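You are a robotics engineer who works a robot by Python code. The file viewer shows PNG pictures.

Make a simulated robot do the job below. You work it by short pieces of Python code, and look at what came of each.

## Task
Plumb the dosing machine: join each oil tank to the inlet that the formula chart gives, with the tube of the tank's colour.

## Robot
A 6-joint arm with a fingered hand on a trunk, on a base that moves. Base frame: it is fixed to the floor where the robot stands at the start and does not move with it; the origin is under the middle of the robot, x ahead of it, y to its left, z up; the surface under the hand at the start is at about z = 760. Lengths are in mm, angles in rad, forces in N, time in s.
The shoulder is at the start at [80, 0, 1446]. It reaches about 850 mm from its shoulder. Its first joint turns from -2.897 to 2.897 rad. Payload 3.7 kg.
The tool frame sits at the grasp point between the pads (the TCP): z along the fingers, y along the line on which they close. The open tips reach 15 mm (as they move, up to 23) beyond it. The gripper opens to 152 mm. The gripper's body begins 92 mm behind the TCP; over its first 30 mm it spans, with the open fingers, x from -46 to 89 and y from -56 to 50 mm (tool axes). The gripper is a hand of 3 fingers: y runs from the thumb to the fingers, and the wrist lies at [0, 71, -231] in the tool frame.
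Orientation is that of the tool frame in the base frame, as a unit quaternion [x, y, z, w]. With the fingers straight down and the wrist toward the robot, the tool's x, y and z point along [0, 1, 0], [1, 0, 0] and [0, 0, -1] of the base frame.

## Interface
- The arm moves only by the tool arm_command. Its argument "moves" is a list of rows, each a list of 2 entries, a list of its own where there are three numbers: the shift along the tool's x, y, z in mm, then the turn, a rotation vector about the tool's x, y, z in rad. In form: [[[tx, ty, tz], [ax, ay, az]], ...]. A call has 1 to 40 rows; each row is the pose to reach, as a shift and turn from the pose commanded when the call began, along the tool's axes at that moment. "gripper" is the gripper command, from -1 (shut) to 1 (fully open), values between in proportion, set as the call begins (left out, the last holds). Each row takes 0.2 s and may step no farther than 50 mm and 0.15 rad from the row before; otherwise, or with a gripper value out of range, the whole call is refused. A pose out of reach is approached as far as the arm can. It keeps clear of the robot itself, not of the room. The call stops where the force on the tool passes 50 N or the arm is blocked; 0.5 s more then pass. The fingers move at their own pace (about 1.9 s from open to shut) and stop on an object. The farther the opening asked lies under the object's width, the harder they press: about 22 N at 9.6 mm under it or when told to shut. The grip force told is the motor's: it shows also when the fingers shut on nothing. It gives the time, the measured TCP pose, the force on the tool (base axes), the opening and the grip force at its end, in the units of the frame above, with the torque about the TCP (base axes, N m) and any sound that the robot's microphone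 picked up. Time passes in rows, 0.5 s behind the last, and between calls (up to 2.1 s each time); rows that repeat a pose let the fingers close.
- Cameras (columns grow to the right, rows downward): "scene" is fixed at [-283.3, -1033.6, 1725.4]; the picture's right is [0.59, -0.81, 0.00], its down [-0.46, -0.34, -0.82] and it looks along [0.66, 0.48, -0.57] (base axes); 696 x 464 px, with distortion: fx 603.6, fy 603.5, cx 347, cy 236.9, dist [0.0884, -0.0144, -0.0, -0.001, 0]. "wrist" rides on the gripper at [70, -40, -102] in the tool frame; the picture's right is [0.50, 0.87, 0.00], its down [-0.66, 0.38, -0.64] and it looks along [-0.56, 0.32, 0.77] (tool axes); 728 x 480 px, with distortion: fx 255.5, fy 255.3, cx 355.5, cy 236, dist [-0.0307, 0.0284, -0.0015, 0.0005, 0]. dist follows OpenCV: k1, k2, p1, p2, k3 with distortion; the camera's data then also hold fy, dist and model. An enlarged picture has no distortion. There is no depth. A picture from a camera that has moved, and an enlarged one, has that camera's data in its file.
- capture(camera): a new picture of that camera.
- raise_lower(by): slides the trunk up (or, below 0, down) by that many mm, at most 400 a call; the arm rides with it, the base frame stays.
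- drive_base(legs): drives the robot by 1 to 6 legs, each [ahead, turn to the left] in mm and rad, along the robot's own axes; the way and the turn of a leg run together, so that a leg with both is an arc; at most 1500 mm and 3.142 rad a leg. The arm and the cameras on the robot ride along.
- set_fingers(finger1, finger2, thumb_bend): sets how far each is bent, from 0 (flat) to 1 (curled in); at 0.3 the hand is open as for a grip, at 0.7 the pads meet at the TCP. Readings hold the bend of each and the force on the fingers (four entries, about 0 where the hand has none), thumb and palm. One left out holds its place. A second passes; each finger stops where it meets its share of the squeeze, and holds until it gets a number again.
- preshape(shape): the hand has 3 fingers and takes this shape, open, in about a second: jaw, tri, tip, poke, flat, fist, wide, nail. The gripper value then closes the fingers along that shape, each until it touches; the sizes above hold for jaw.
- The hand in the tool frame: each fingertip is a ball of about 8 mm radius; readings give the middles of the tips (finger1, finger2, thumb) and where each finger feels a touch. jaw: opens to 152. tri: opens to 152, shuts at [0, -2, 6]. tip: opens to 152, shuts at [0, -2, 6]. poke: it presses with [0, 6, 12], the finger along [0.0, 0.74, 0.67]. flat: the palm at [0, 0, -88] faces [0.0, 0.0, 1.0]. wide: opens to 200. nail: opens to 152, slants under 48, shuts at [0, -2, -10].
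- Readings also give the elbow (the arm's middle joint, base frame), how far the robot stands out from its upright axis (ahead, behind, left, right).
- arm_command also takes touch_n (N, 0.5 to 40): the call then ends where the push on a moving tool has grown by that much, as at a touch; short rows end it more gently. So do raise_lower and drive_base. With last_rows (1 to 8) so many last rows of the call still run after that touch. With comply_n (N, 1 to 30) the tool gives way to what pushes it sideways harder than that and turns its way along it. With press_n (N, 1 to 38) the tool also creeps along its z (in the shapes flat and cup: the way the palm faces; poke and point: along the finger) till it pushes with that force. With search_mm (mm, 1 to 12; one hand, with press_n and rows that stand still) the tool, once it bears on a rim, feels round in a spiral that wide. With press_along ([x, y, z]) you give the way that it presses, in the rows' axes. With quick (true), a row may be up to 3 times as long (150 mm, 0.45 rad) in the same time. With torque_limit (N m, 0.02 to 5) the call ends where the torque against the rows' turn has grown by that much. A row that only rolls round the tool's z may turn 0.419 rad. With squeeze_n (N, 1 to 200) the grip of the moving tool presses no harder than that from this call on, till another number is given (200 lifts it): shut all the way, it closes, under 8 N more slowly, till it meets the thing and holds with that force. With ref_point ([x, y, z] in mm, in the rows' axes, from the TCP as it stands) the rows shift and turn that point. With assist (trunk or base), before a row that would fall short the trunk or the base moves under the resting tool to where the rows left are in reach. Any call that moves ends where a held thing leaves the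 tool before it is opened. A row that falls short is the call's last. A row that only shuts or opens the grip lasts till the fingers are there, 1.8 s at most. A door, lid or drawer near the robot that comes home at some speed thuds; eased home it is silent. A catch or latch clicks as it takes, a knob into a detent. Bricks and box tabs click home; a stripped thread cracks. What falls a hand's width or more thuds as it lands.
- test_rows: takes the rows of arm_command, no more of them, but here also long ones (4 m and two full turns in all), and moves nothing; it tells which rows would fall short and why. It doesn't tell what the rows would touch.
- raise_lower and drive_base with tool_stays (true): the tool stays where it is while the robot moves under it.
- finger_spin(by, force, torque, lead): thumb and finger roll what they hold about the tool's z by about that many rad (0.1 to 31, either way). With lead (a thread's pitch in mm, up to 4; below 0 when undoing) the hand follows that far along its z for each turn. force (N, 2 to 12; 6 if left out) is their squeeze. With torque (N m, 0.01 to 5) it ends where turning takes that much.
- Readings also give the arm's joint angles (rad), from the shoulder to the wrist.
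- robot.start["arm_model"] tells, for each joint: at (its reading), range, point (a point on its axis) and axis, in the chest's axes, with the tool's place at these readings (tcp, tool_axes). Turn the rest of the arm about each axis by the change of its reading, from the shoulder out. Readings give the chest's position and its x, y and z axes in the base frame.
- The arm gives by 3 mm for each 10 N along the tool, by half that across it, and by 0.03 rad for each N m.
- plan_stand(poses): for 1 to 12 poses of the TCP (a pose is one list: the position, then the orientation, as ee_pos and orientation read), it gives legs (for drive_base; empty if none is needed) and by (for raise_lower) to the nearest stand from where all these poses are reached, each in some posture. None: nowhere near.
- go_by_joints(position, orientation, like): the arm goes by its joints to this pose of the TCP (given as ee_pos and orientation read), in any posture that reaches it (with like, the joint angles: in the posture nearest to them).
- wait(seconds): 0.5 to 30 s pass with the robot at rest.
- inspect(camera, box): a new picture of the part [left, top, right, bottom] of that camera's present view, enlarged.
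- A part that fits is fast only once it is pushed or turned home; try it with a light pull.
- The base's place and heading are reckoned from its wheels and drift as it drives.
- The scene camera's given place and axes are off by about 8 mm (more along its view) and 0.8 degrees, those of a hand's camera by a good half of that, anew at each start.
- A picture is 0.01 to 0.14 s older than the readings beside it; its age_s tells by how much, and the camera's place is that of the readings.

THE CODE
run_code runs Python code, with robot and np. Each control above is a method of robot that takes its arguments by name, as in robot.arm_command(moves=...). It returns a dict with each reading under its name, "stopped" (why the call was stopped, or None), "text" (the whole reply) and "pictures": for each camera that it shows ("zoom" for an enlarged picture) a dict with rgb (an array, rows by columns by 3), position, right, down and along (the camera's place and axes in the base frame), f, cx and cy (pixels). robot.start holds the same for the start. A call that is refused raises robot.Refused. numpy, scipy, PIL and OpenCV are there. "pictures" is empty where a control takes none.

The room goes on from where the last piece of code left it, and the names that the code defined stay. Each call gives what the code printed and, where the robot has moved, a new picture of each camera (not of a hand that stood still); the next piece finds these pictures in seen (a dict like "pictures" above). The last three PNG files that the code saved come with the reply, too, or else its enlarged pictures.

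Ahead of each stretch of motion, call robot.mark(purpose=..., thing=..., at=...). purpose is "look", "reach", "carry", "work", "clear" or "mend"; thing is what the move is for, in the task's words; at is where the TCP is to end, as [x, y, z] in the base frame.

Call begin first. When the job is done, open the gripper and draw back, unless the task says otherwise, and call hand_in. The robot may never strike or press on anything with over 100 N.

Request:
begin()

```text
The code runs in /workdir/runs/start0.
clock: 0.0
ee_pos: [538.1, -7.5, 922.9]
orientation: [0.707, 0.707, 0.0, 0.0]
wrist_force: [-0.2, 0.3, 0.4]
torque: [-0.03, 0.02, -0.01]
width: 151.7
gripper_force: 0.1
shape: jaw
bend: [0.3, 0.3, 0.3]
finger forces: [0.0, 0.0, 0.1, 0.0, 0.0, 0.0]
fingertips: [[73.2, 41.3, 5.5], [-73.0, 42.7, 6.2], [0.4, -84.3, 6.3]]
joint angles: [0.016, 0.878, 0.0, 0.435, -0.01, -2.011, -0.016]
elbow: [364.3, -4.5, 1254.0]
trunk travel left (down, up): [-806.0, 34.0]
robot x, y, heading: [-0.7, 1.4, 0.004]
stands out: [660.0, 268.0, 304.0, 304.0]
chest position: [0.9, 0.8, 1446.4]
chest axes: [[1.0, 0.0, 0.0], [0.0, 1.0, 0.0], [0.0, 0.0, 1.0]]
at 0 s; pictures: scene, wrist
```

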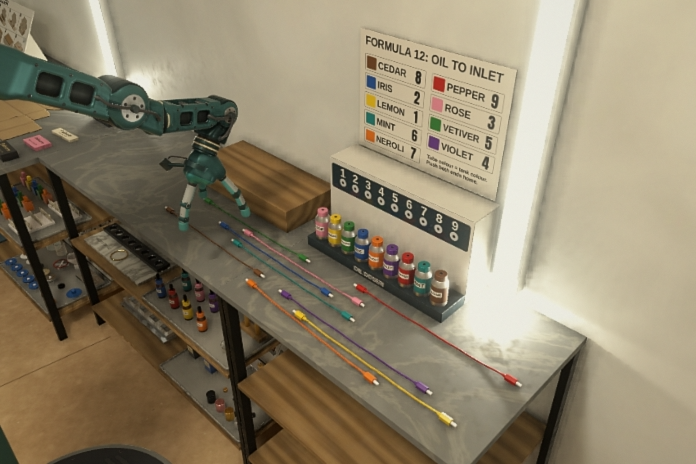

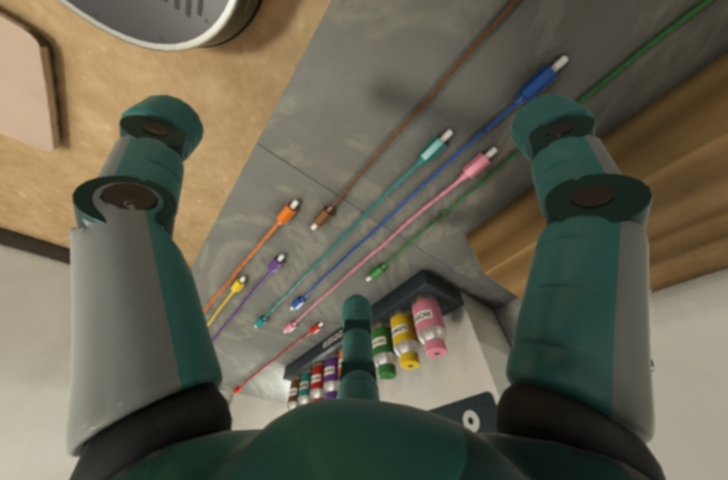

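```python
from PIL import Image
print({k:(v if k not in('pictures','text') else None) for k,v in robot.start.items()})
for k,v in robot.start['pictures'].items():
    print(k,{a:b for a,b in v.items() if a!='rgb'})
def zoom(cam,box,name=None):
    r=robot.inspect(camera=cam,box=box)
    p=r['pictures']['zoom']
    if name: Image.fromarray(p['rgb']).save(name)
    return p
z1=zoom('scene',[350,20,530,200],'z1.png')
z2=zoom('scene',[300,150,480,330],'z2.png')
z3=zoom('scene',[150,180,380,340],'z3.png')
print({a:b for a,b in z2.items() if a!='rgb'},z2['rgb'].shape)
```

```text
{'stopped': None, 'text': None, 'clock': 0.0, 'ee_pos': [538.1, -7.5, 922.9], 'orientation': [0.707, 0.707, 0.0, 0.0], 'wrist_force': [-0.2, 0.3, 0.4], 'torque': [-0.03, 0.02, -0.01], 'width': 151.7, 'gripper_force': 0.1, 'shape': 'jaw', 'bend': [0.3, 0.3, 0.3], 'finger forces': [0.0, 0.0, 0.1, 0.0, 0.0, 0.0], 'fingertips': [[73.2, 41.3, 5.5], [-73.0, 42.7, 6.2], [0.4, -84.3, 6.3]], 'joint angles': [0.016, 0.878, 0.0, 0.435, -0.01, -2.011, -0.016], 'elbow': [364.3, -4.5, 1254.0], 'trunk travel left (down, up)': [-806.0, 34.0], 'robot x, y, heading': [-0.7, 1.4, 0.004], 'stands out': [660.0, 268.0, 304.0, 304.0], 'chest position': [0.9, 0.8, 1446.4], 'chest axes': [[1.0, 0.0, 0.0], [0.0, 1.0, 0.0], [0.0, 0.0, 1.0]], 'pictures': None, 'arm_model': {'at': [0.01501, 0.87703, 0.0, 0.43494, -0.01065, -2.0101, -0.01623], 'range': [[-2.86234, 2.86234], [-1.15192, 2.16421], [0.0, 0.0], [0.03491, 2.56563], [-2.86234, 2.86234], [-2.00713, 0.95993], [-3.00197, 3.00197]], 'point': [[79.9, 0.0, 98.3], [79.9, 0.0, 0.1], [158.7, -1.2, -65.4], [364.7, -4.3, -191.2], [436.7, -5.4, -246.5], [608.7, -8.0, -292.1], [563.7, -8.0, -345.7]], 'axis': [[0.0, 0.0, -1.0], [-0.0151, -0.9999, 0.0], [0.0, 0.0, 0.0], [-0.0151, -0.9999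, 0.0], [0.9666, -0.0146, -0.2559], [-0.0124, -0.9999, 0.0103], [-0.6427, 0.0, -0.7661]], 'slides': [False, False, False, False, False, False, False], 'tcp': [538.0, -8.0, -522.6], 'tool_axes': [[0.0, 1.0, 0.0], [1.0, 0.0, 0.0001], [0.0001, 0.0, -1.0]]}}
scene {'position': array([ -283.3, -1033.6,  1725.4]), 'right': array([ 0.5907, -0.8069,  0.    ]), 'down': array([-0.4636, -0.3394, -0.8184]), 'along': array([ 0.6604,  0.4834, -0.5746]), 'f': 603.6, 'cx': 347.0, 'cy': 236.9, 'fy': 603.5, 'dist': array([ 0.0884, -0.0144, -0.    , -0.001 ,  0.    ]), 'model': 'radial', 'age_s': 0.039}
wrist {'position': array([ 497.7,   62.9, 1025.4]), 'right': array([ 8.660e-01,  4.999e-01, -7.000e-04]), 'down': array([ 0.3832, -0.6629,  0.6432]), 'along': array([ 0.3211, -0.5573, -0.7657]), 'f': 255.5, 'cx': 355.5, 'cy': 236.0, 'fy': 255.3, 'dist': array([-0.0307,  0.0284, -0.0015,  0.0005,  0.    ]), 'model': 'radial', 'age_s': 0.039}
{'position': array([ -283.3, -1033.6,  1725.4]), 'right': array([ 0.5907, -0.8069,  0.    ]), 'down': array([-0.4636, -0.3394, -0.8184]), 'along': array([ 0.6604,  0.4834, -0.5746]), 'f': 1544.8, 'cx': 238.5, 'cy': 221.9, 'age_s': 0.039} (460, 696, 3)
at 0 s; pictures: z1.png, z2.png, z3.png
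```

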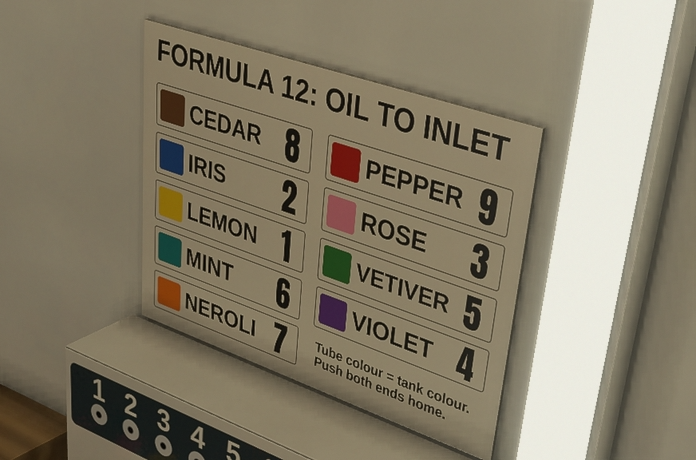

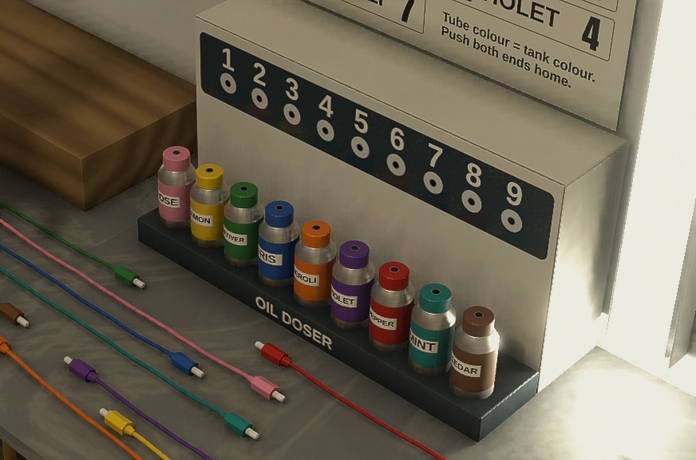

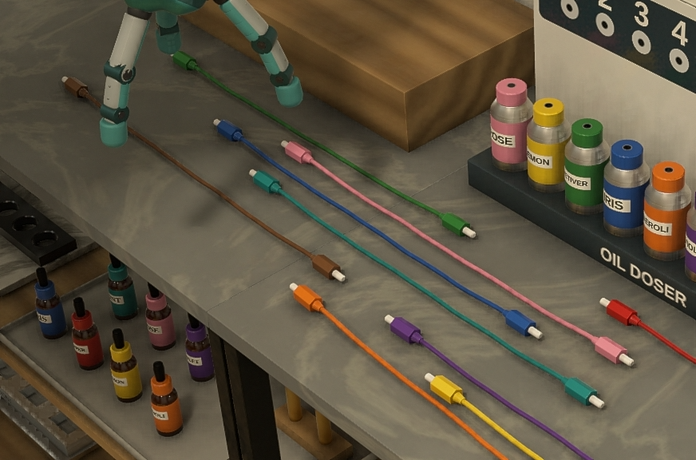

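```python
z4=zoom('scene',[300,195,416,272],'z1.png')
z5=zoom('scene',[270,270,386,347],'z2.png')
z6=zoom('scene',[350,330,540,450],'z3.png')
print(z4['f'],z5['f'],z6['f'])
```

```text
3604.9 3616.4 2233.2
at 0 s; pictures: z1.png, z2.png, z3.png
```

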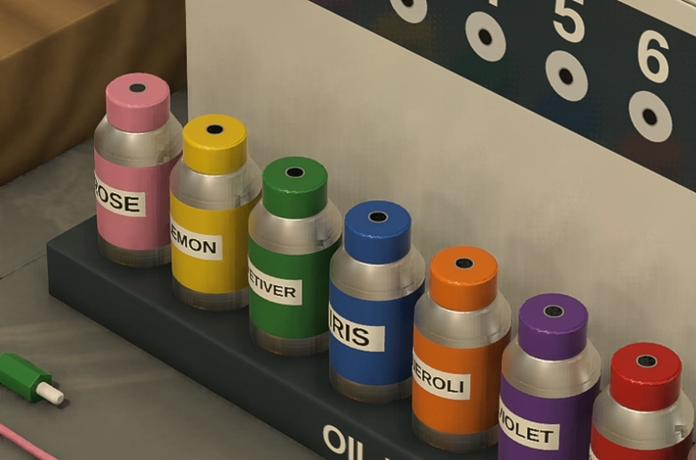

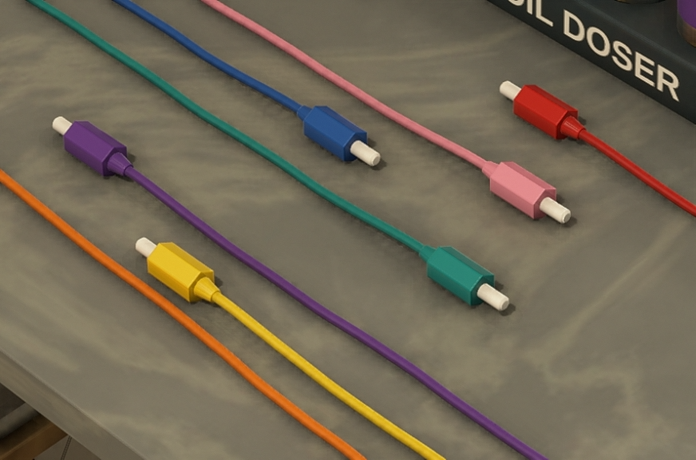

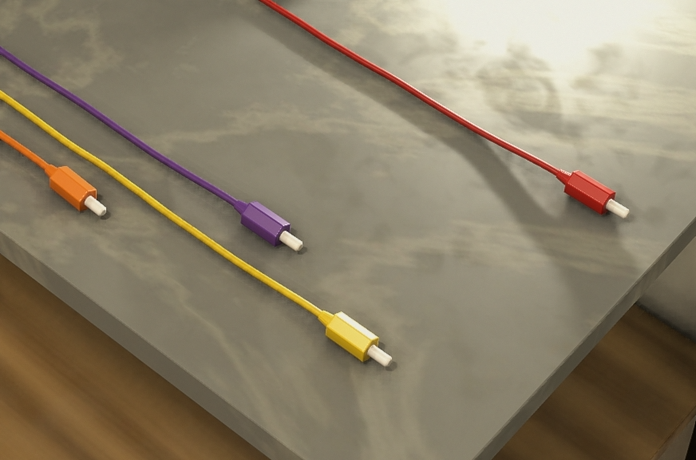

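```python
w1=zoom('wrist',[400,30,620,200],'z1.png')
w2=zoom('wrist',[200,180,420,350],'z2.png')
w3=zoom('wrist',[340,260,520,440],'z3.png')
print(w1['f'],w2['f'],w3['f'])
```

```text
714.0 712.2 670.4
at 0 s; pictures: z1.png, z2.png, z3.png
```

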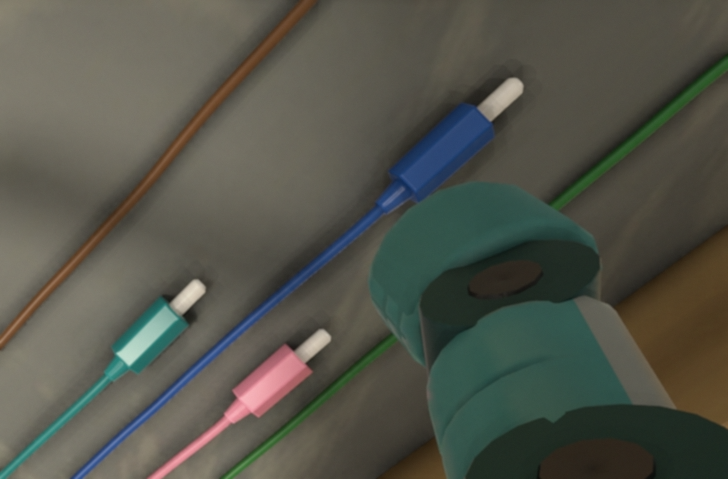

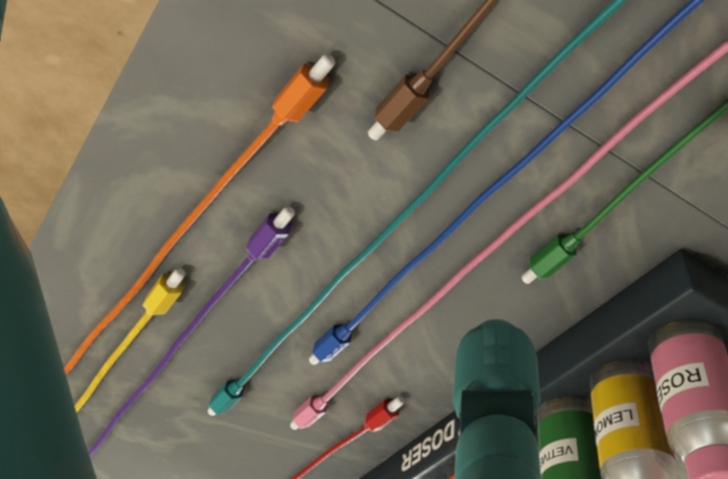

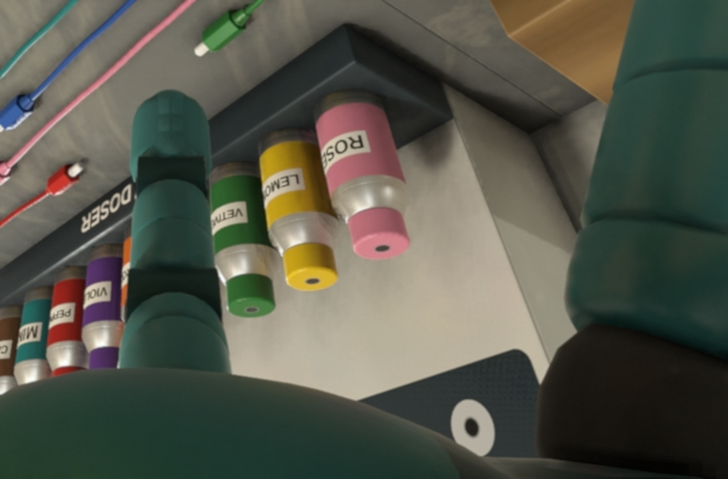

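```python
import cv2, pickle
from scipy.spatial.transform import Rotation as Rot
np.set_printoptions(precision=1,suppress=True,linewidth=160)
def ray(p,uv):
    uv=np.array(uv,float)
    if 'dist' in p and p.get('dist') is not None:
        K=np.array([[p['f'],0,p['cx']],[0,p.get('fy',p['f']),p['cy']],[0,0,1]])
        n=cv2.undistortPointsIter(uv.reshape(1,1,2),K,np.array(p['dist']),None,None,(3,50,1e-9)).ravel()
    else:
        n=(uv-[p['cx'],p['cy']])/p['f']
    d=n[0]*p['right']+n[1]*p['down']+p['along']
    return np.array(p['position'],float),d/np.linalg.norm(d)
def onz(p,uv,z):
    o,d=ray(p,uv); return o+d*(z-o[2])/d[2]
def tri(*obs):
    A=np.zeros((3,3));b=np.zeros(3);rs=[ray(p,uv) for p,uv in obs]
    for o,d in rs:
        M=np.eye(3)-np.outer(d,d);A+=M;b+=M@o
    X=np.linalg.solve(A,b)
    return X,[round(float(np.linalg.norm(np.cross(X-o,d))),1) for o,d in rs]
def proj(p,X):
    X=np.atleast_2d(X)-p['position']
    c=np.stack([X@p['right'],X@p['down'],X@p['along']],1)
    if p.get('dist') is not None:
        K=np.array([[p['f'],0,p['cx']],[0,p.get('fy',p['f']),p['cy']],[0,0,1]])
        return cv2.projectPoints(c,np.zeros(3),np.zeros(3),K,np.array(p['dist']))[0].reshape(-1,2).squeeze()
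    return (c[:,:2]/c[:,2:]*p['f']+[p['cx'],p['cy']]).squeeze()
print('rose hole',tri((z4,(137,88)),(w3,(382,248))))
print('lemon hole',tri((z4,(214,129)),(w3,(312,281))))
print('vet hole',tri((z4,(295,172)),(w3,(251,310))))
print('inlet1',tri((z2,(228,83)),(w3,(472,427))))
print('blue tipL',tri((z3,(216,122)),(w1,(518,83))))
print('teal tipL',tri((z3,(252,173)),(w1,(201,284))))
print('pink tipL',tri((z3,(284,144)),(w1,(326,333))))
print('green tipR',tri((z3,(473,235)),(w2,(526,279))))
print('brown tipR',tri((z3,(343,278)),(w2,(373,135))))
print('violet tipL',tri((z5,(57,122)),(w2,(289,212))))
print('teal tipR',tri((z5,(504,304)),(w2,(210,413))))
print('base corner',tri((z4,(48,240)),(w3,(352,62))),tri((z4,(49,293)),(w3,(347,24))))
```

```text
rose hole (array([ 769.2, -182.8,  863.2]), [1.0, 1.0])
lemon hole (array([ 761.5, -231.4,  864. ]), [1.3, 1.3])
vet hole (array([ 754.2, -280.3,  864.5]), [1.5, 1.5])
inlet1 (array([ 827.7, -206.9,  927.7]), [0.3, 0.3])
blue tipL (array([679.7, 134.6, 743.8]), [3.9, 3.9])
teal tipL (array([632.6,  35.6, 748.9]), [3.8, 3.8])
pink tipL (array([689.2,  46.8, 747.2]), [3.2, 3.2])
green tipR (array([ 677. , -205.9,  755.3]), [2.7, 2.7])
brown tipR (array([ 557.8, -152.6,  756.4]), [4.2, 4.2])
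violet tipL (array([ 539.7, -221. ,  757.8]), [3.7, 3.7])
teal tipR (array([ 558.2, -435.4,  760. ]), [3.4, 3.4])
base corner (array([ 743.8, -147. ,  778.2]), [3.1, 3.1]) (array([ 745.6, -145.3,  747.9]), [1.8, 1.8])
at 0 s; pictures: none, as the robot has not moved
```

```python
h1=zoom('scene',[150,160,266,237],'z1.png')
h2=zoom('scene',[130,90,300,240],'z2.png')
h3=zoom('wrist',[300,280,420,410],'z3.png')
print(robot.start['text'])
```

```text
clock: 0.0
ee_pos: [538.1, -7.5, 922.9]
orientation: [0.707, 0.707, 0.0, 0.0]
wrist_force: [-0.2, 0.3, 0.4]
torque: [-0.03, 0.02, -0.01]
width: 151.7
gripper_force: 0.1
shape: jaw
bend: [0.3, 0.3, 0.3]
finger forces: [0.0, 0.0, 0.1, 0.0, 0.0, 0.0]
fingertips: [[73.2, 41.3, 5.5], [-73.0, 42.7, 6.2], [0.4, -84.3, 6.3]]
joint angles: [0.016, 0.878, 0.0, 0.435, -0.01, -2.011, -0.016]
elbow: [364.3, -4.5, 1254.0]
trunk travel left (down, up): [-806.0, 34.0]
robot x, y, heading: [-0.7, 1.4, 0.004]
stands out: [660.0, 268.0, 304.0, 304.0]
chest position: [0.9, 0.8, 1446.4]
chest axes: [[1.0, 0.0, 0.0], [0.0, 1.0, 0.0], [0.0, 0.0, 1.0]]
at 0 s; pictures: z1.png, z2.png, z3.png
```

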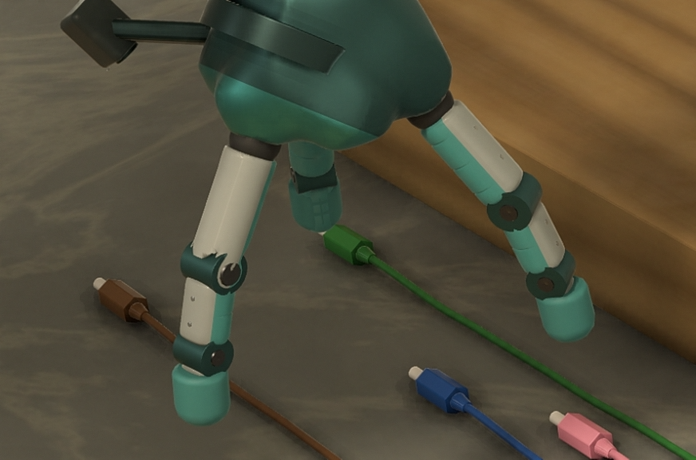

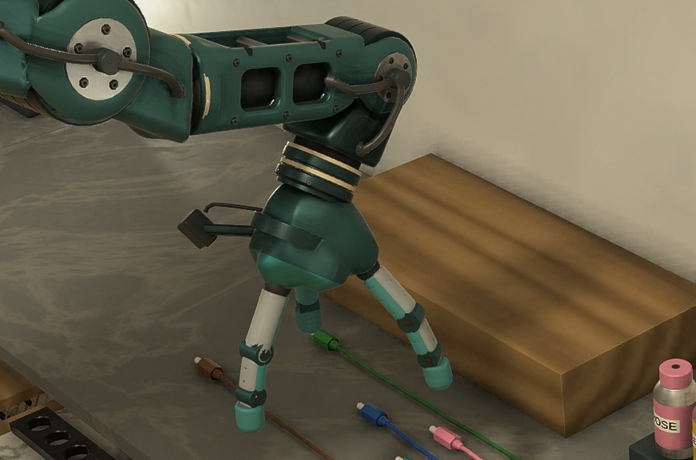

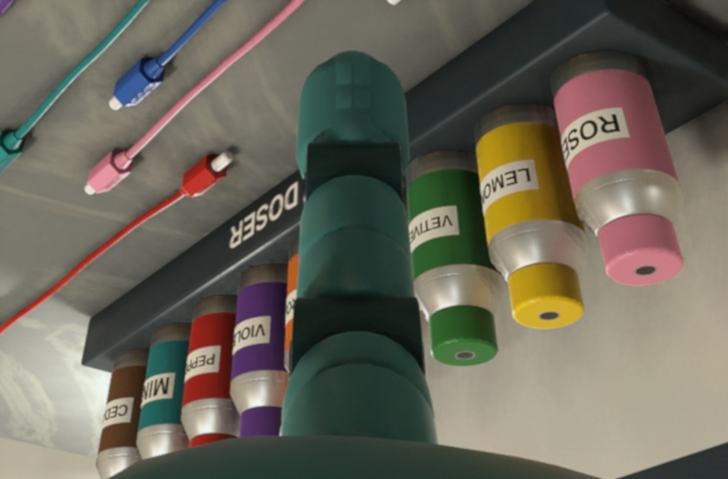

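```python
S0=robot.start
def pose(r): return np.array(r['ee_pos'],float),Rot.from_quat(r['orientation']).as_matrix()
P0,R0=pose(S0)
for i,t in enumerate(S0['fingertips']):
    print(i,proj(h1,P0+R0@np.array(t)),proj(S0['pictures']['wrist'],P0+R0@np.array(t)))
def onplane(p,uv,X0,n):
    o,d=ray(p,uv); return o+d*((X0-o)@n)/(d@n)
# thumb plane: tool x=0
for nm,uv in [('tip',(201,402)),('dip',(203,353)),('pip',(213,268)),('base',(254,148))]:
    print('thumb',nm,R0.T@(onplane(h1,uv,P0,R0[:,0])-P0))
n2=R0@np.array([0.5,0.866,0])
for nm,uv in [('tip',(569,317)),('dip',(550,275)),('pip',(515,203)),('base',(432,110))]:
    q=R0.T@(onplane(h1,uv,P0,n2)-P0);print('f2',nm,q,np.hypot(q[0],q[1]))
AM=S0['arm_model']
pts=np.array(AM['point']);axs=np.array(AM['axis']);q0=np.array(AM['at']);rng=np.array(AM['range'])
Rt0=np.array(AM['tool_axes']).T; tcp0=np.array(AM['tcp'])
def fk(q,full=False):
    R=np.eye(3);t=np.zeros(3);J=[]
    for i in range(7):
        J.append((R@pts[i]+t,R@axs[i]))
        if i==2: continue
        a=axs[i]/np.linalg.norm(axs[i])
        Ri=Rot.from_rotvec(a*(q[i]-q0[i])).as_matrix()
        t=t+R@(pts[i]-Ri@pts[i]);R=R@Ri
    if full: return R@tcp0+t,R@Rt0,J
    return R@tcp0+t,R@Rt0
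print(fk(np.array(S0['joint angles']))[0]+S0['chest position'])
```

```text
0 [302.2 201. ] [526.3 141.2]
1 [548.9 308.8] [356.  312.3]
2 [192.7 388.8] [184.7 141.2]
thumb tip [  0.  -81.8  13.9]
thumb dip [  0.  -76.6  -6.9]
thumb pip [  0.  -64.6 -40.8]
thumb base [  0.  -35.3 -81.9]
f2 tip [-80.5  46.5   9.4] 92.90997047159853
f2 dip [-75.3  43.5 -10.7] 86.91133523023368
f2 pip [-65.7  37.9 -44.4] 75.81628104010282
f2 base [-40.1  23.2 -85.8] 46.30487524279623
[539.2  -7.5 924.3]
at 0 s; pictures: none, as the robot has not moved
```

```python
def crop(p,cx,cy,w,h,s):
    im=Image.fromarray(p['rgb']).crop((cx-w//2,cy-h//2,cx+w//2,cy+h//2)).resize((w*s,h*s),Image.BICUBIC)
    return im
def grid(im,x0,y0,s,step=10):
    from PIL import ImageDraw
    im=im.copy();d=ImageDraw.Draw(im)
    W,H=im.size
    for x in range((x0//step+1)*step,x0+W//s,step):
        X=(x-x0+0.5)*s; d.line([(X,0),(X,6)],fill=(255,255,0)); d.text((X-8,8),str(x),fill=(255,255,0))
    for y in range((y0//step+1)*step,y0+H//s,step):
        Y=(y-y0+0.5)*s; d.line([(0,Y),(6,Y)],fill=(255,255,0)); d.text((8,Y-5),str(y),fill=(255,255,0))
    return im
def view(p,cx,cy,w=120,h=90,s=8,name='z1.png',step=10):
    grid(crop(p,cx,cy,w,h,s),cx-w//2,cy-h//2,s,step).save(name)
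view(z5,468,280,name='z1.png')
view(w1,455,145,200,160,5,name='z2.png')
view(z4,378,225,name='z3.png')
```

```text
at 0 s; pictures: z1.png, z2.png, z3.png
```

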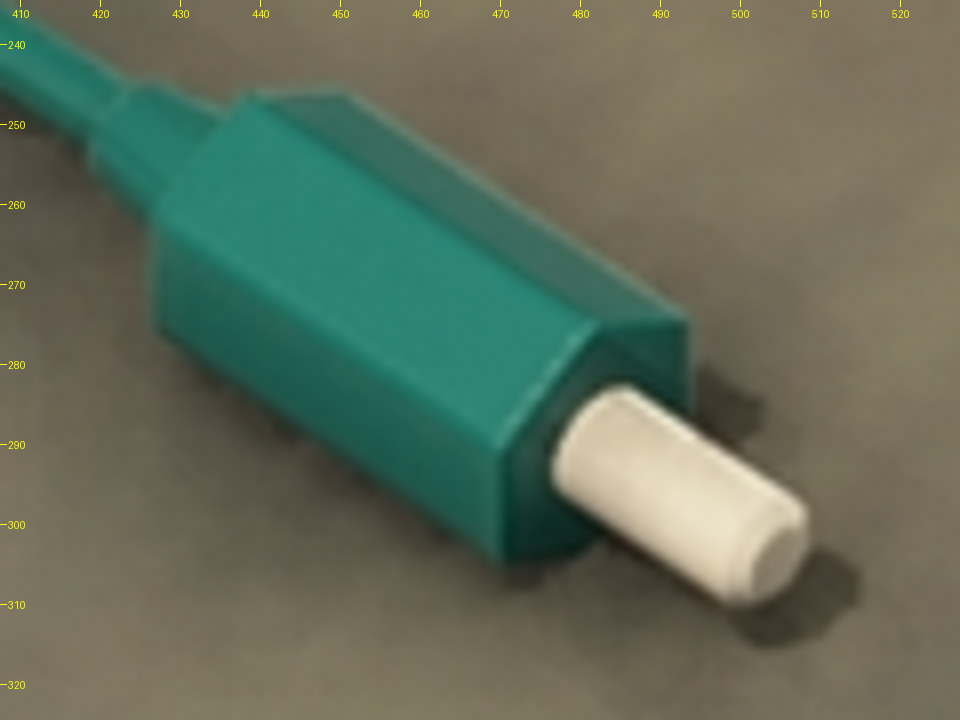

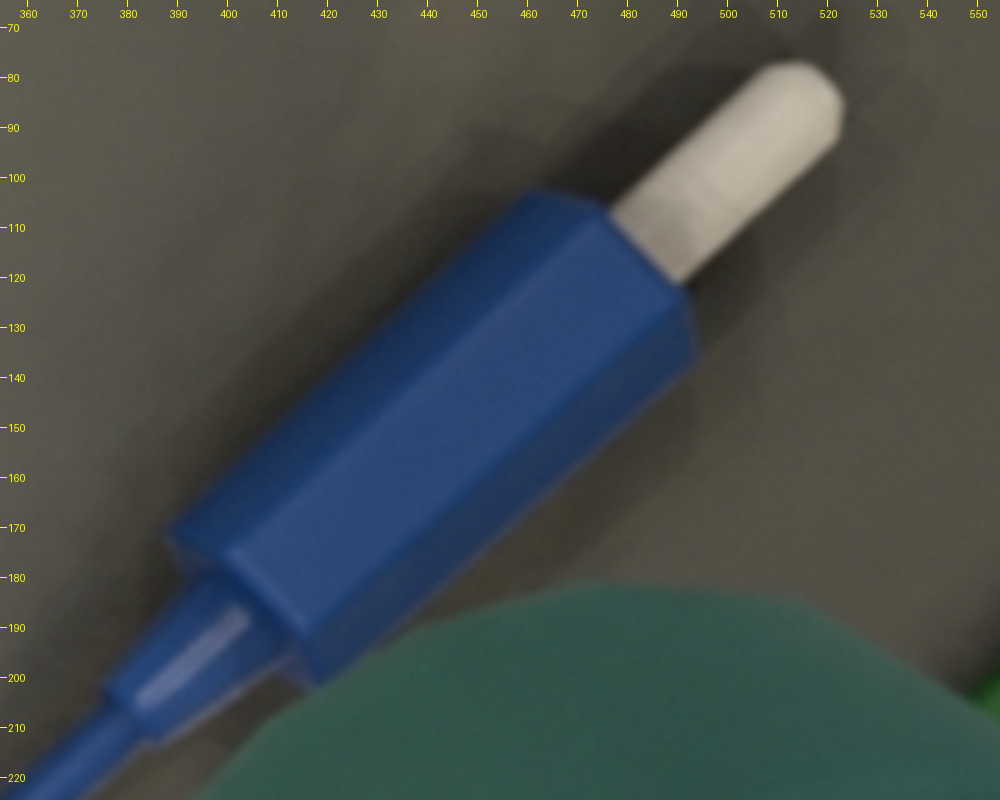

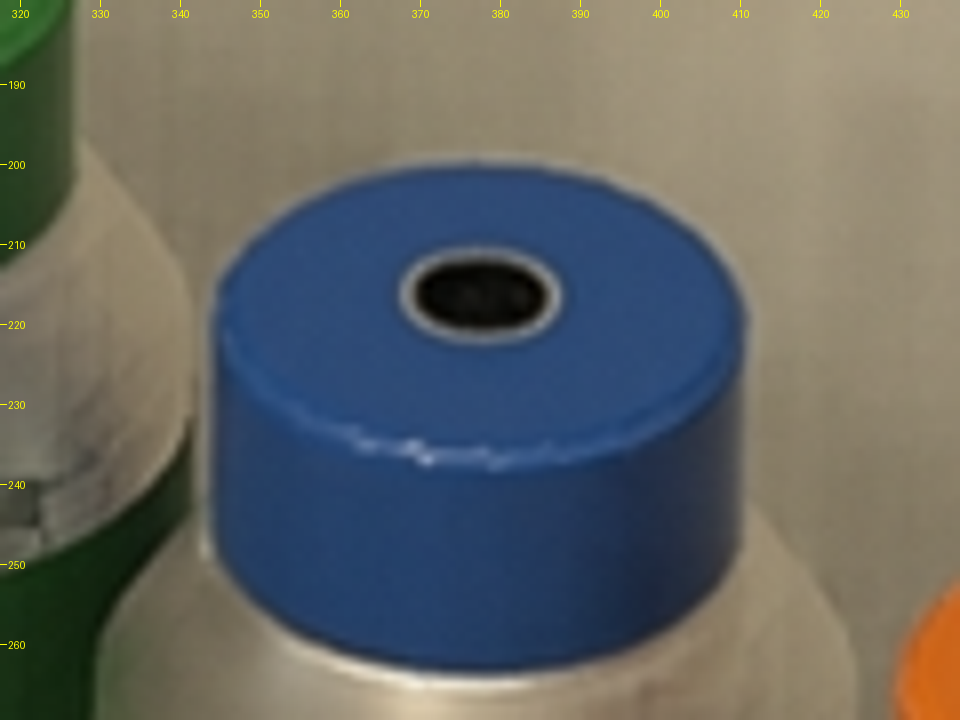

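```python
zt=752
a=onz(z5,(482,274.5),zt+17);b=onz(z5,(439,246.3),zt+17);print('len',np.linalg.norm(a-b),a,b)
c=onz(z5,(470,289.5),zt+12.7);d=onz(z5,(493.5,274.5),zt+12.7);print('AF',np.linalg.norm(c-d))
e=onz(z5,(504.5,304.5),zt+8.5);print('stem',np.linalg.norm((e-(c+d)/2)[:2]))
dist=np.linalg.norm(e-z5['position']);print(dist,'mm/px',dist/z5['f'],'stem dia',15.5*dist/z5['f'],'side',15*dist/z5['f']/0.76)
dist=np.linalg.norm(np.array([746,-329,864])-z4['position']);print('cap',66.5*dist/z4['f'],'hole',17*dist/z4['f'],'ring',20.5*dist/z4['f'])
z7=zoom('scene',[350,235,466,312],'z1.png')
z8=zoom('scene',[325,150,441,227],'z2.png')
z9=zoom('scene',[385,180,501,257],'z3.png')
```

```text
len 23.31942433301294 [ 563.2 -424.   769. ] [ 566.4 -400.9  769. ]
AF 12.533317895822906
stem 12.02450044919123
1415.3752169114039 mm/px 0.3913768435215695 stem dia 6.066341074584327 side 7.724542964241502
cap 27.963838421620203 hole 7.148650423572082 ring 8.62043139313104
at 0 s; pictures: z1.png, z2.png, z3.png
```

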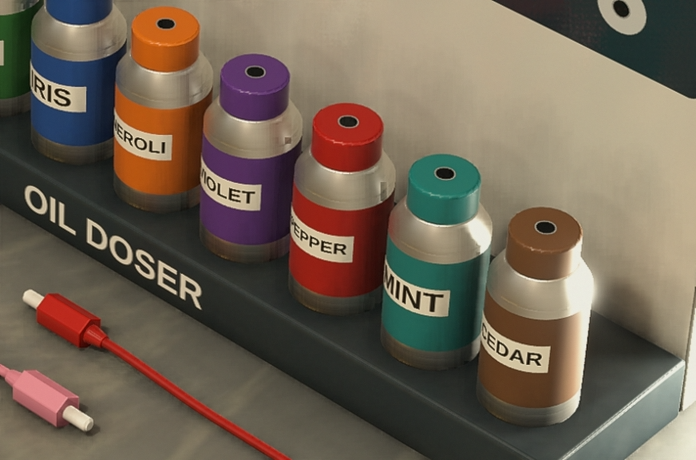

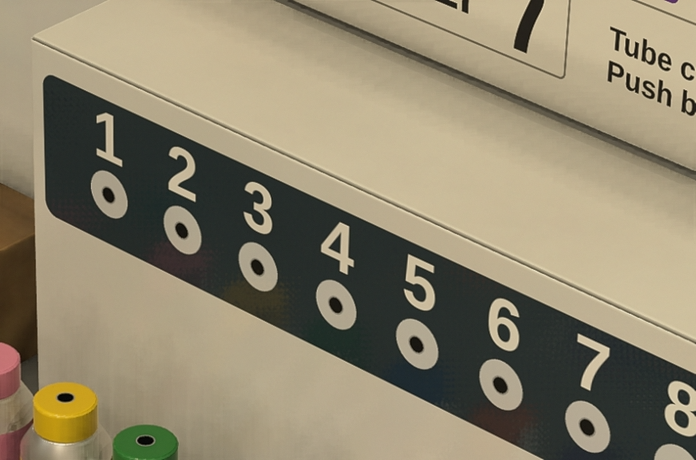

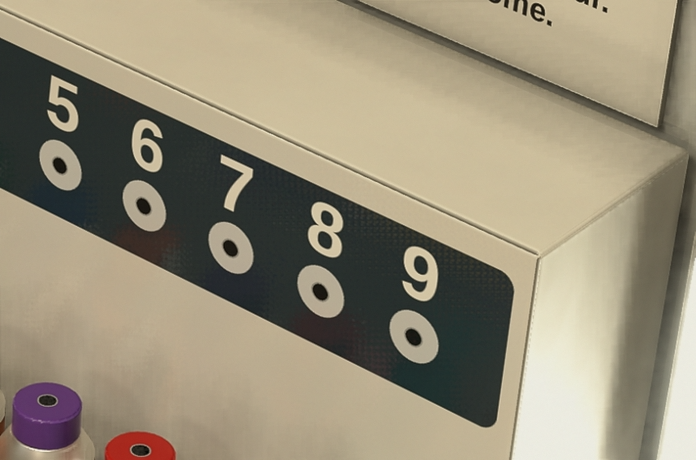

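```python
from scipy import ndimage as ndi
from scipy.optimize import least_squares
def dark_center(p,uv,rad=14):
    g=p['rgb'].astype(float).max(2)
    x,y=int(round(uv[0])),int(round(uv[1]))
    x0,y0=max(0,x-rad),max(0,y-rad)
    sub=g[y0:y+rad+1,x0:x+rad+1]
    lo=ndi.gaussian_filter(sub,1)[y-y0-2:y-y0+3,x-x0-2:x-x0+3].min()
    yy,xx=np.mgrid[:sub.shape[0],:sub.shape[1]]
    hi=np.percentile(sub,75)
    m=sub<(lo+hi)/2
    l,n=ndi.label(m);k=l[y-y0,x-x0]
    if k==0:return None
    mm=l==k
    return np.array([xx[mm].mean()+x0,yy[mm].mean()+y0]),int(mm.sum())
OBS=[]  # (name, pic, uv, camkind, pose)
def camrec(p): return {k:v for k,v in p.items() if k!='rgb'}
def add(name,p,uv,kind,refine=True,rad=14,w=1.0):
    if refine:
        c=dark_center(p,uv,rad); print(name,uv,c); uv=c[0]
    OBS.append(dict(name=name,cam=camrec(p),uv=np.array(uv,float),kind=kind,w=w))
for i,uv in enumerate([(137,88),(214,129),(295,172),(378,216),(464,263),(553,311),(645,361)]): add('T%d'%i,z4,uv,'scene')
for i,uv in zip(range(4,9),[(166,23),(255,71),(348,121),(445,173),(546,227)]): add('T%d'%i,z7,uv,'scene')
for i,uv in enumerate([(108,194),(181,230),(258,267),(336,305),(416,344),(500,385),(587,427)]): add('I%d'%i,z8,uv,'scene',rad=10)
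for i,uv in zip(range(4,9),[(60,165),(143,205),(230,247),(320,291),(413,337)]): add('I%d'%i,z9,uv,'scene',rad=10)
for i,uv in enumerate([(645,270),(548,315),(464,355)]): add('T%d'%i,h3,uv,'wrist')
w4=zoom('wrist',[400,350,520,440],'z1.png')
```

```text
T0 (137, 88) (array([137. ,  87.5]), 113)
T1 (214, 129) (array([214.3, 129. ]), 121)
T2 (295, 172) (array([294.6, 171.8]), 107)
T3 (378, 216) (array([377.6, 216.4]), 114)
T4 (464, 263) (array([463.8, 262.8]), 137)
T5 (553, 311) (array([553.2, 310.8]), 127)
T6 (645, 361) (array([646.3, 360.6]), 150)
T4 (166, 23) (array([165.4,  23.5]), 144)
T5 (255, 71) (array([255. ,  71.3]), 127)
T6 (348, 121) (array([347.9, 121.3]), 144)
T7 (445, 173) (array([444.5, 173.1]), 154)
T8 (546, 227) (array([545.3, 227. ]), 159)
I0 (108, 194) (array([108.1, 194.6]), 136)
I1 (181, 230) (array([181.2, 230.1]), 146)
I2 (258, 267) (array([256.9, 266.7]), 152)
I3 (336, 305) (array([335.2, 304.6]), 155)
I4 (416, 344) (array([416. , 344.2]), 167)
I5 (500, 385) (array([499.9, 384.8]), 177)
I6 (587, 427) (array([586.7, 427. ]), 186)
I4 (60, 165) (array([ 59.3, 165.3]), 166)
I5 (143, 205) (array([143.2, 205.8]), 177)
I6 (230, 247) (array([229.9, 247.9]), 186)
I7 (320, 291) (array([319.8, 291.5]), 196)
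I8 (413, 337) (array([413. , 336.9]), 205)
T0 (645, 270) (array([645.3, 270.1]), 141)
T1 (548, 315) (array([548.7, 315.4]), 116)
T2 (464, 355) (array([464.4, 355. ]), 66)
at 0 s; pictures: z1.png
```

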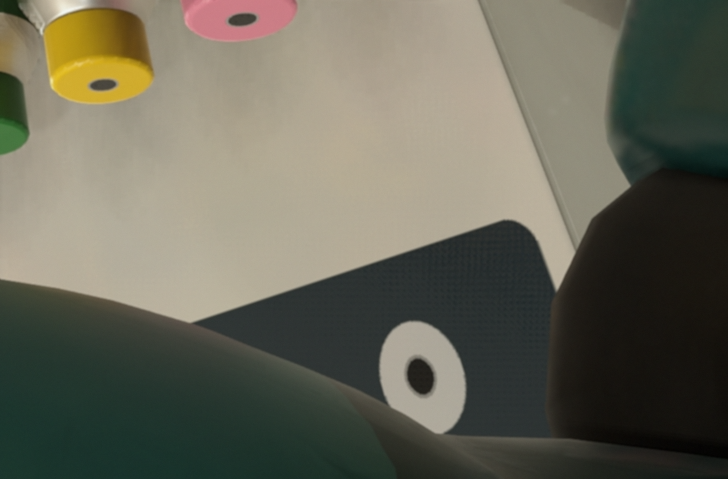

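```python
add('I0',w4,(420,376),'wrist',rad=28)
for o in OBS:
    if o['kind']=='wrist': o['pose']=(P0,R0)
def addp(name,p,uv,kind,ps=None,w=0.4):
    OBS.append(dict(name=name,cam=camrec(p),uv=np.array(uv,float),kind=kind,w=w,pose=ps))
for nm,a,b in [('bL',(z3,(216,122)),(w1,(518,83))),('tL',(z3,(252,173)),(w1,(201,284))),('pL',(z3,(284,144)),(w1,(326,333))),('gR',(z3,(473,235)),(w2,(526,279))),('brR',(z3,(343,278)),(w2,(373,135))),('vL',(z5,(57,122)),(w2,(289,212))),('tR',(z5,(504.5,304.5)),(w2,(210,413))),('yL',(z5,(141,243)),(w2,(180,273))),('rL',(z5,(505,86)),(w2,(399,401)))]:
    addp('P_'+nm,*a,'scene');addp('P_'+nm,*b,'wrist',(P0,R0))
def corr(cam,kind,cs,cw,ps=None):
    c=dict(cam)
    if kind=='scene':
        Rc=Rot.from_rotvec(cs[3:]).as_matrix(); dp=cs[:3]
    else:
        R=ps[1]; Rc=Rot.from_rotvec(R@cw[3:]).as_matrix(); dp=R@cw[:3]
    c['position']=np.array(cam['position'])+dp
    for k in('right','down','along'): c[k]=Rc@np.array(cam[k])
    return c
def mach(m):
    # m: T4 xyz, yaw, pitchT, inlet depth, inlet lateral, inlet dz, pitchI
    n=np.array([np.cos(m[3]),np.sin(m[3]),0]);u=np.array([np.sin(m[3]),-np.cos(m[3]),0])
    D={}
    for i in range(9):
        D['T%d'%i]=m[:3]+u*m[4]*(i-4)
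        D['I%d'%i]=m[:3]+n*m[5]+u*(m[6]+m[8]*(i-4))+[0,0,m[7]]
    return D,n,u
free=sorted({o['name'] for o in OBS if o['name'].startswith('P_')})
def res(x):
    cs,cw,m,zp=x[:6],x[6:12],x[12:21],x[21]
    D,_,_=mach(m)
    for i,nm in enumerate(free): D[nm]=np.r_[x[22+2*i:24+2*i],zp]
    r=[]
    for o in OBS:
        r+=list((proj(corr(o['cam'],o['kind'],cs,cw,o.get('pose')),D[o['name']])-o['uv'])*o['w']*2)
    r+=list(cs[:3]/6)+list(cs[3:]/0.009)+list(cw[:3]/3)+list(cw[3:]/0.005)
    return np.array(r)
x0=np.r_[np.zeros(12),740,-380,864,-0.152,50,61,0,64,44,757,np.tile([600,-100],len(free))]
s=least_squares(res,x0,x_scale='jac');X=s.x
np.set_printoptions(precision=3)
print(X[:6],X[6:12],X[12:22],s.cost)
sd=np.sqrt(np.diag(np.linalg.inv(s.jac.T@s.jac)));print(sd[:22])
print(np.abs(s.fun).max())
np.set_printoptions(precision=1)
CS,CW,M=X[:6],X[6:12],X[12:21];ZP=X[21]
D,NN,UU=mach(M)
sc=lambda p:corr(camrec(p),'scene',CS,CW)
S=S0['pictures']['scene']
ends={'brown':((z3,(66,79)),(z3,(343,278))),'green':((h1,(320,233)),(z3,(473,235))),'blue':((z3,(216,122)),(z5,(377,159))),'pink':((z3,(284,144)),(z5,(567,215))),'teal':((z3,(252,173)),(z5,(504,304))),'orange':((z3,(293,286)),(z6,(103,211))),'violet':((z5,(57,122)),(z6,(300,246))),'yellow':((z5,(141,243)),(z6,(389,361))),'red':((z5,(505,86)),(z6,(627,214)))}
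for k,(a,b) in ends.items():
    A=onz(sc(a[0]),a[1],ZP);B=onz(sc(b[0]),b[1],ZP);print(k,A,B,round(np.linalg.norm(A-B)))
for uv in [(38,157),(230,305),(420,464),(586,338),(500,300)]: print('bench',onz(sc(S),uv,ZP-7))
print('top edge',[onplane(sc(p),uv,D['I0'],NN) for p,uv in[(z8,(33,40)),(z9,(540,256))]])
tz=onplane(sc(z9),(540,256),D['I0'],NN)[2]
print('back',(onz(sc(z9),(688,153),tz)-D['I0'])@NN)
print(D)
```

```text
I0 (420, 376) (array([420.1, 376. ]), 791)
[0.487 0.033 0.592 0.008 0.005 0.002] [-0.008 -0.122  0.148 -0.006 -0.002  0.001] [ 733.803 -368.632  869.152   -0.142   48.632   60.493   -0.033   63.178   44.589  763.186] 6.40257502541441
[5.186 5.363 4.861 0.002 0.004 0.004 2.924 2.904 2.868 0.004 0.002 0.004 3.609 3.146 3.269 0.004 0.223 0.366 0.177 0.382 0.206 3.423]
1.2244386064219699
brown [630.2 315.9 763.2] [ 554.3 -145.4  763.2] 468
green [727.3 262.7 763.2] [ 669.8 -199.3  763.2] 466
blue [664.3 128.7 763.2] [ 595.  -334.4  763.2] 468
pink [675.8  45.4 763.2] [ 612.1 -416.7  763.2] 466
teal [622.1  35.7 763.2] [ 555.6 -426.4  763.2] 467
orange [ 520.3 -117.3  763.2] [ 431.6 -576.1  763.2] 467
violet [ 536.5 -212.9  763.2] [ 474.2 -677.4  763.2] 469
yellow [ 500.2 -289.3  763.2] [ 434.8 -752.9  763.2] 468
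red [ 663.1 -349.5  763.2] [ 600.1 -813.1  763.2] 468
bench [598.6 925.1 756.2]
bench [ 432.8 -146.4  756.2]
bench [ 328.2 -736.6  756.2]
bench [ 820.3 -870.6  756.2]
bench [ 827.7 -664.5  756.2]
top edge [array([ 825.3, -156. ,  992.1]), array([ 761.4, -603.3,  992.5])]
back 97.60564332474853
{'T0': array([ 761.3, -176.1,  869.2]), 'I0': array([ 818.9, -200.6,  932.3]), 'T1': array([ 754.4, -224.2,  869.2]), 'I1': array([ 812.6, -244.7,  932.3]), 'T2': array([ 747.6, -272.3,  869.2]), 'I2': array([ 806.3, -288.9,  932.3]), 'T3': array([ 740.7, -320.5,  869.2]), 'I3': array([ 800. , -333. ,  932.3]), 'T4': array([ 733.8, -368.6,  869.2]), 'I4': array([ 793.7, -377.2,  932.3]), 'T5': array([ 726.9, -416.8,  869.2]), 'I5': array([ 787.4, -421.3,  932.3]), 'T6': array([ 720. , -464.9,  869.2]), 'I6': array([ 781.1, -465.4,  932.3]), 'T7': array([ 713.2, -513.1,  869.2]), 'I7': array([ 774.8, -509.6,  932.3]), 'T8': array([ 706.3, -561.2,  869.2]), 'I8': array([ 768.5, -553.7,  932.3])}
at 0 s; pictures: none, as the robot has not moved
```

```python
a1=zoom('scene',[0,230,350,464],'z1.png')
a2=zoom('wrist',[0,0,360,260],'z2.png')
a3=zoom('scene',[220,300,620,464],'z3.png')
def mc(P): 
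    P=np.asarray(P,float);d=P-D['T4'];return np.array([d@NN,d@UU,P[2]])
Wc=corr(camrec(S0['pictures']['wrist']),'wrist',CS,CW,(P0,R0))
for uv in [(50,462),(110,447),(170,460)]: print('dark thing',[onz(sc(S),uv,z) for z in(0,200,300)])
for uv in [(62,2),(170,48),(250,10)]: print('wrist thing',[onz(Wc,uv,z) for z in(0,200,300)])
for uv in [(50,45),(58,148),(0,0)]: print('wrist thing2',[onz(Wc,uv,z) for z in(0,200,300)])
print('floor leg',mc(onz(sc(S),(62,338),0)), mc(onz(sc(S),(103,322),0)))
for uv in [(38,157),(230,305),(420,464),(586,338)]: print('bench',mc(onz(sc(S),uv,756)))
print([mc(onz(Wc,uv,756)) for uv in[(330,0),(257,143),(195,265)]])
```

```text
dark thing [array([126.2, 468.1,  -0. ]), array([ 78.8, 294.1, 200. ]), array([ 55.1, 207.1, 300. ])]
dark thing [array([267.2, 359.2,   0. ]), array([203.5, 197.8, 200. ]), array([171.6, 117.1, 300. ])]
dark thing [array([347. , 159.5,   0. ]), array([274. ,  21.3, 200. ]), array([237.6, -47.9, 300. ])]
wrist thing [array([-237.3, -345.5,    0. ]), array([ -93.9, -265.8,  200. ]), array([ -22.2, -226. ,  300. ])]
wrist thing [array([  16.7, -297.1,    0. ]), array([ 110.5, -226.8,  200. ]), array([ 157.4, -191.7,  300. ])]
wrist thing [array([215. , -75.1,   0. ]), array([270.1, -48.2, 200. ]), array([297.7, -34.7, 300. ])]
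wrist thing2 [array([-288. , -486.1,    0. ]), array([-134.7, -379. ,  200. ]), array([ -58.1, -325.5,  300. ])]
wrist thing2 [array([-332.8, -882.8,    0. ]), array([-170.8, -698.3,  200. ]), array([ -89.8, -606.1,  300. ])]
wrist thing2 [array([-364.3, -434.1,    0. ]), array([-196.1, -337.2,  200. ]), array([-112.1, -288.7,  300. ])]
floor leg [ -448.5 -1263.6     0. ] [ -294.7 -1233.5    -0. ]
bench [ -316.7 -1262.    756. ]
bench [-329.3 -177.6  756. ]
bench [-349.4  421.6  756. ]
bench [156.8 484.6 756. ]
[array([-317. , -391.3,  756. ]), array([-315.3, -252.1,  756. ]), array([-312.1,  -16.4,  756. ])]
at 0 s; pictures: z1.png, z2.png, z3.png
```

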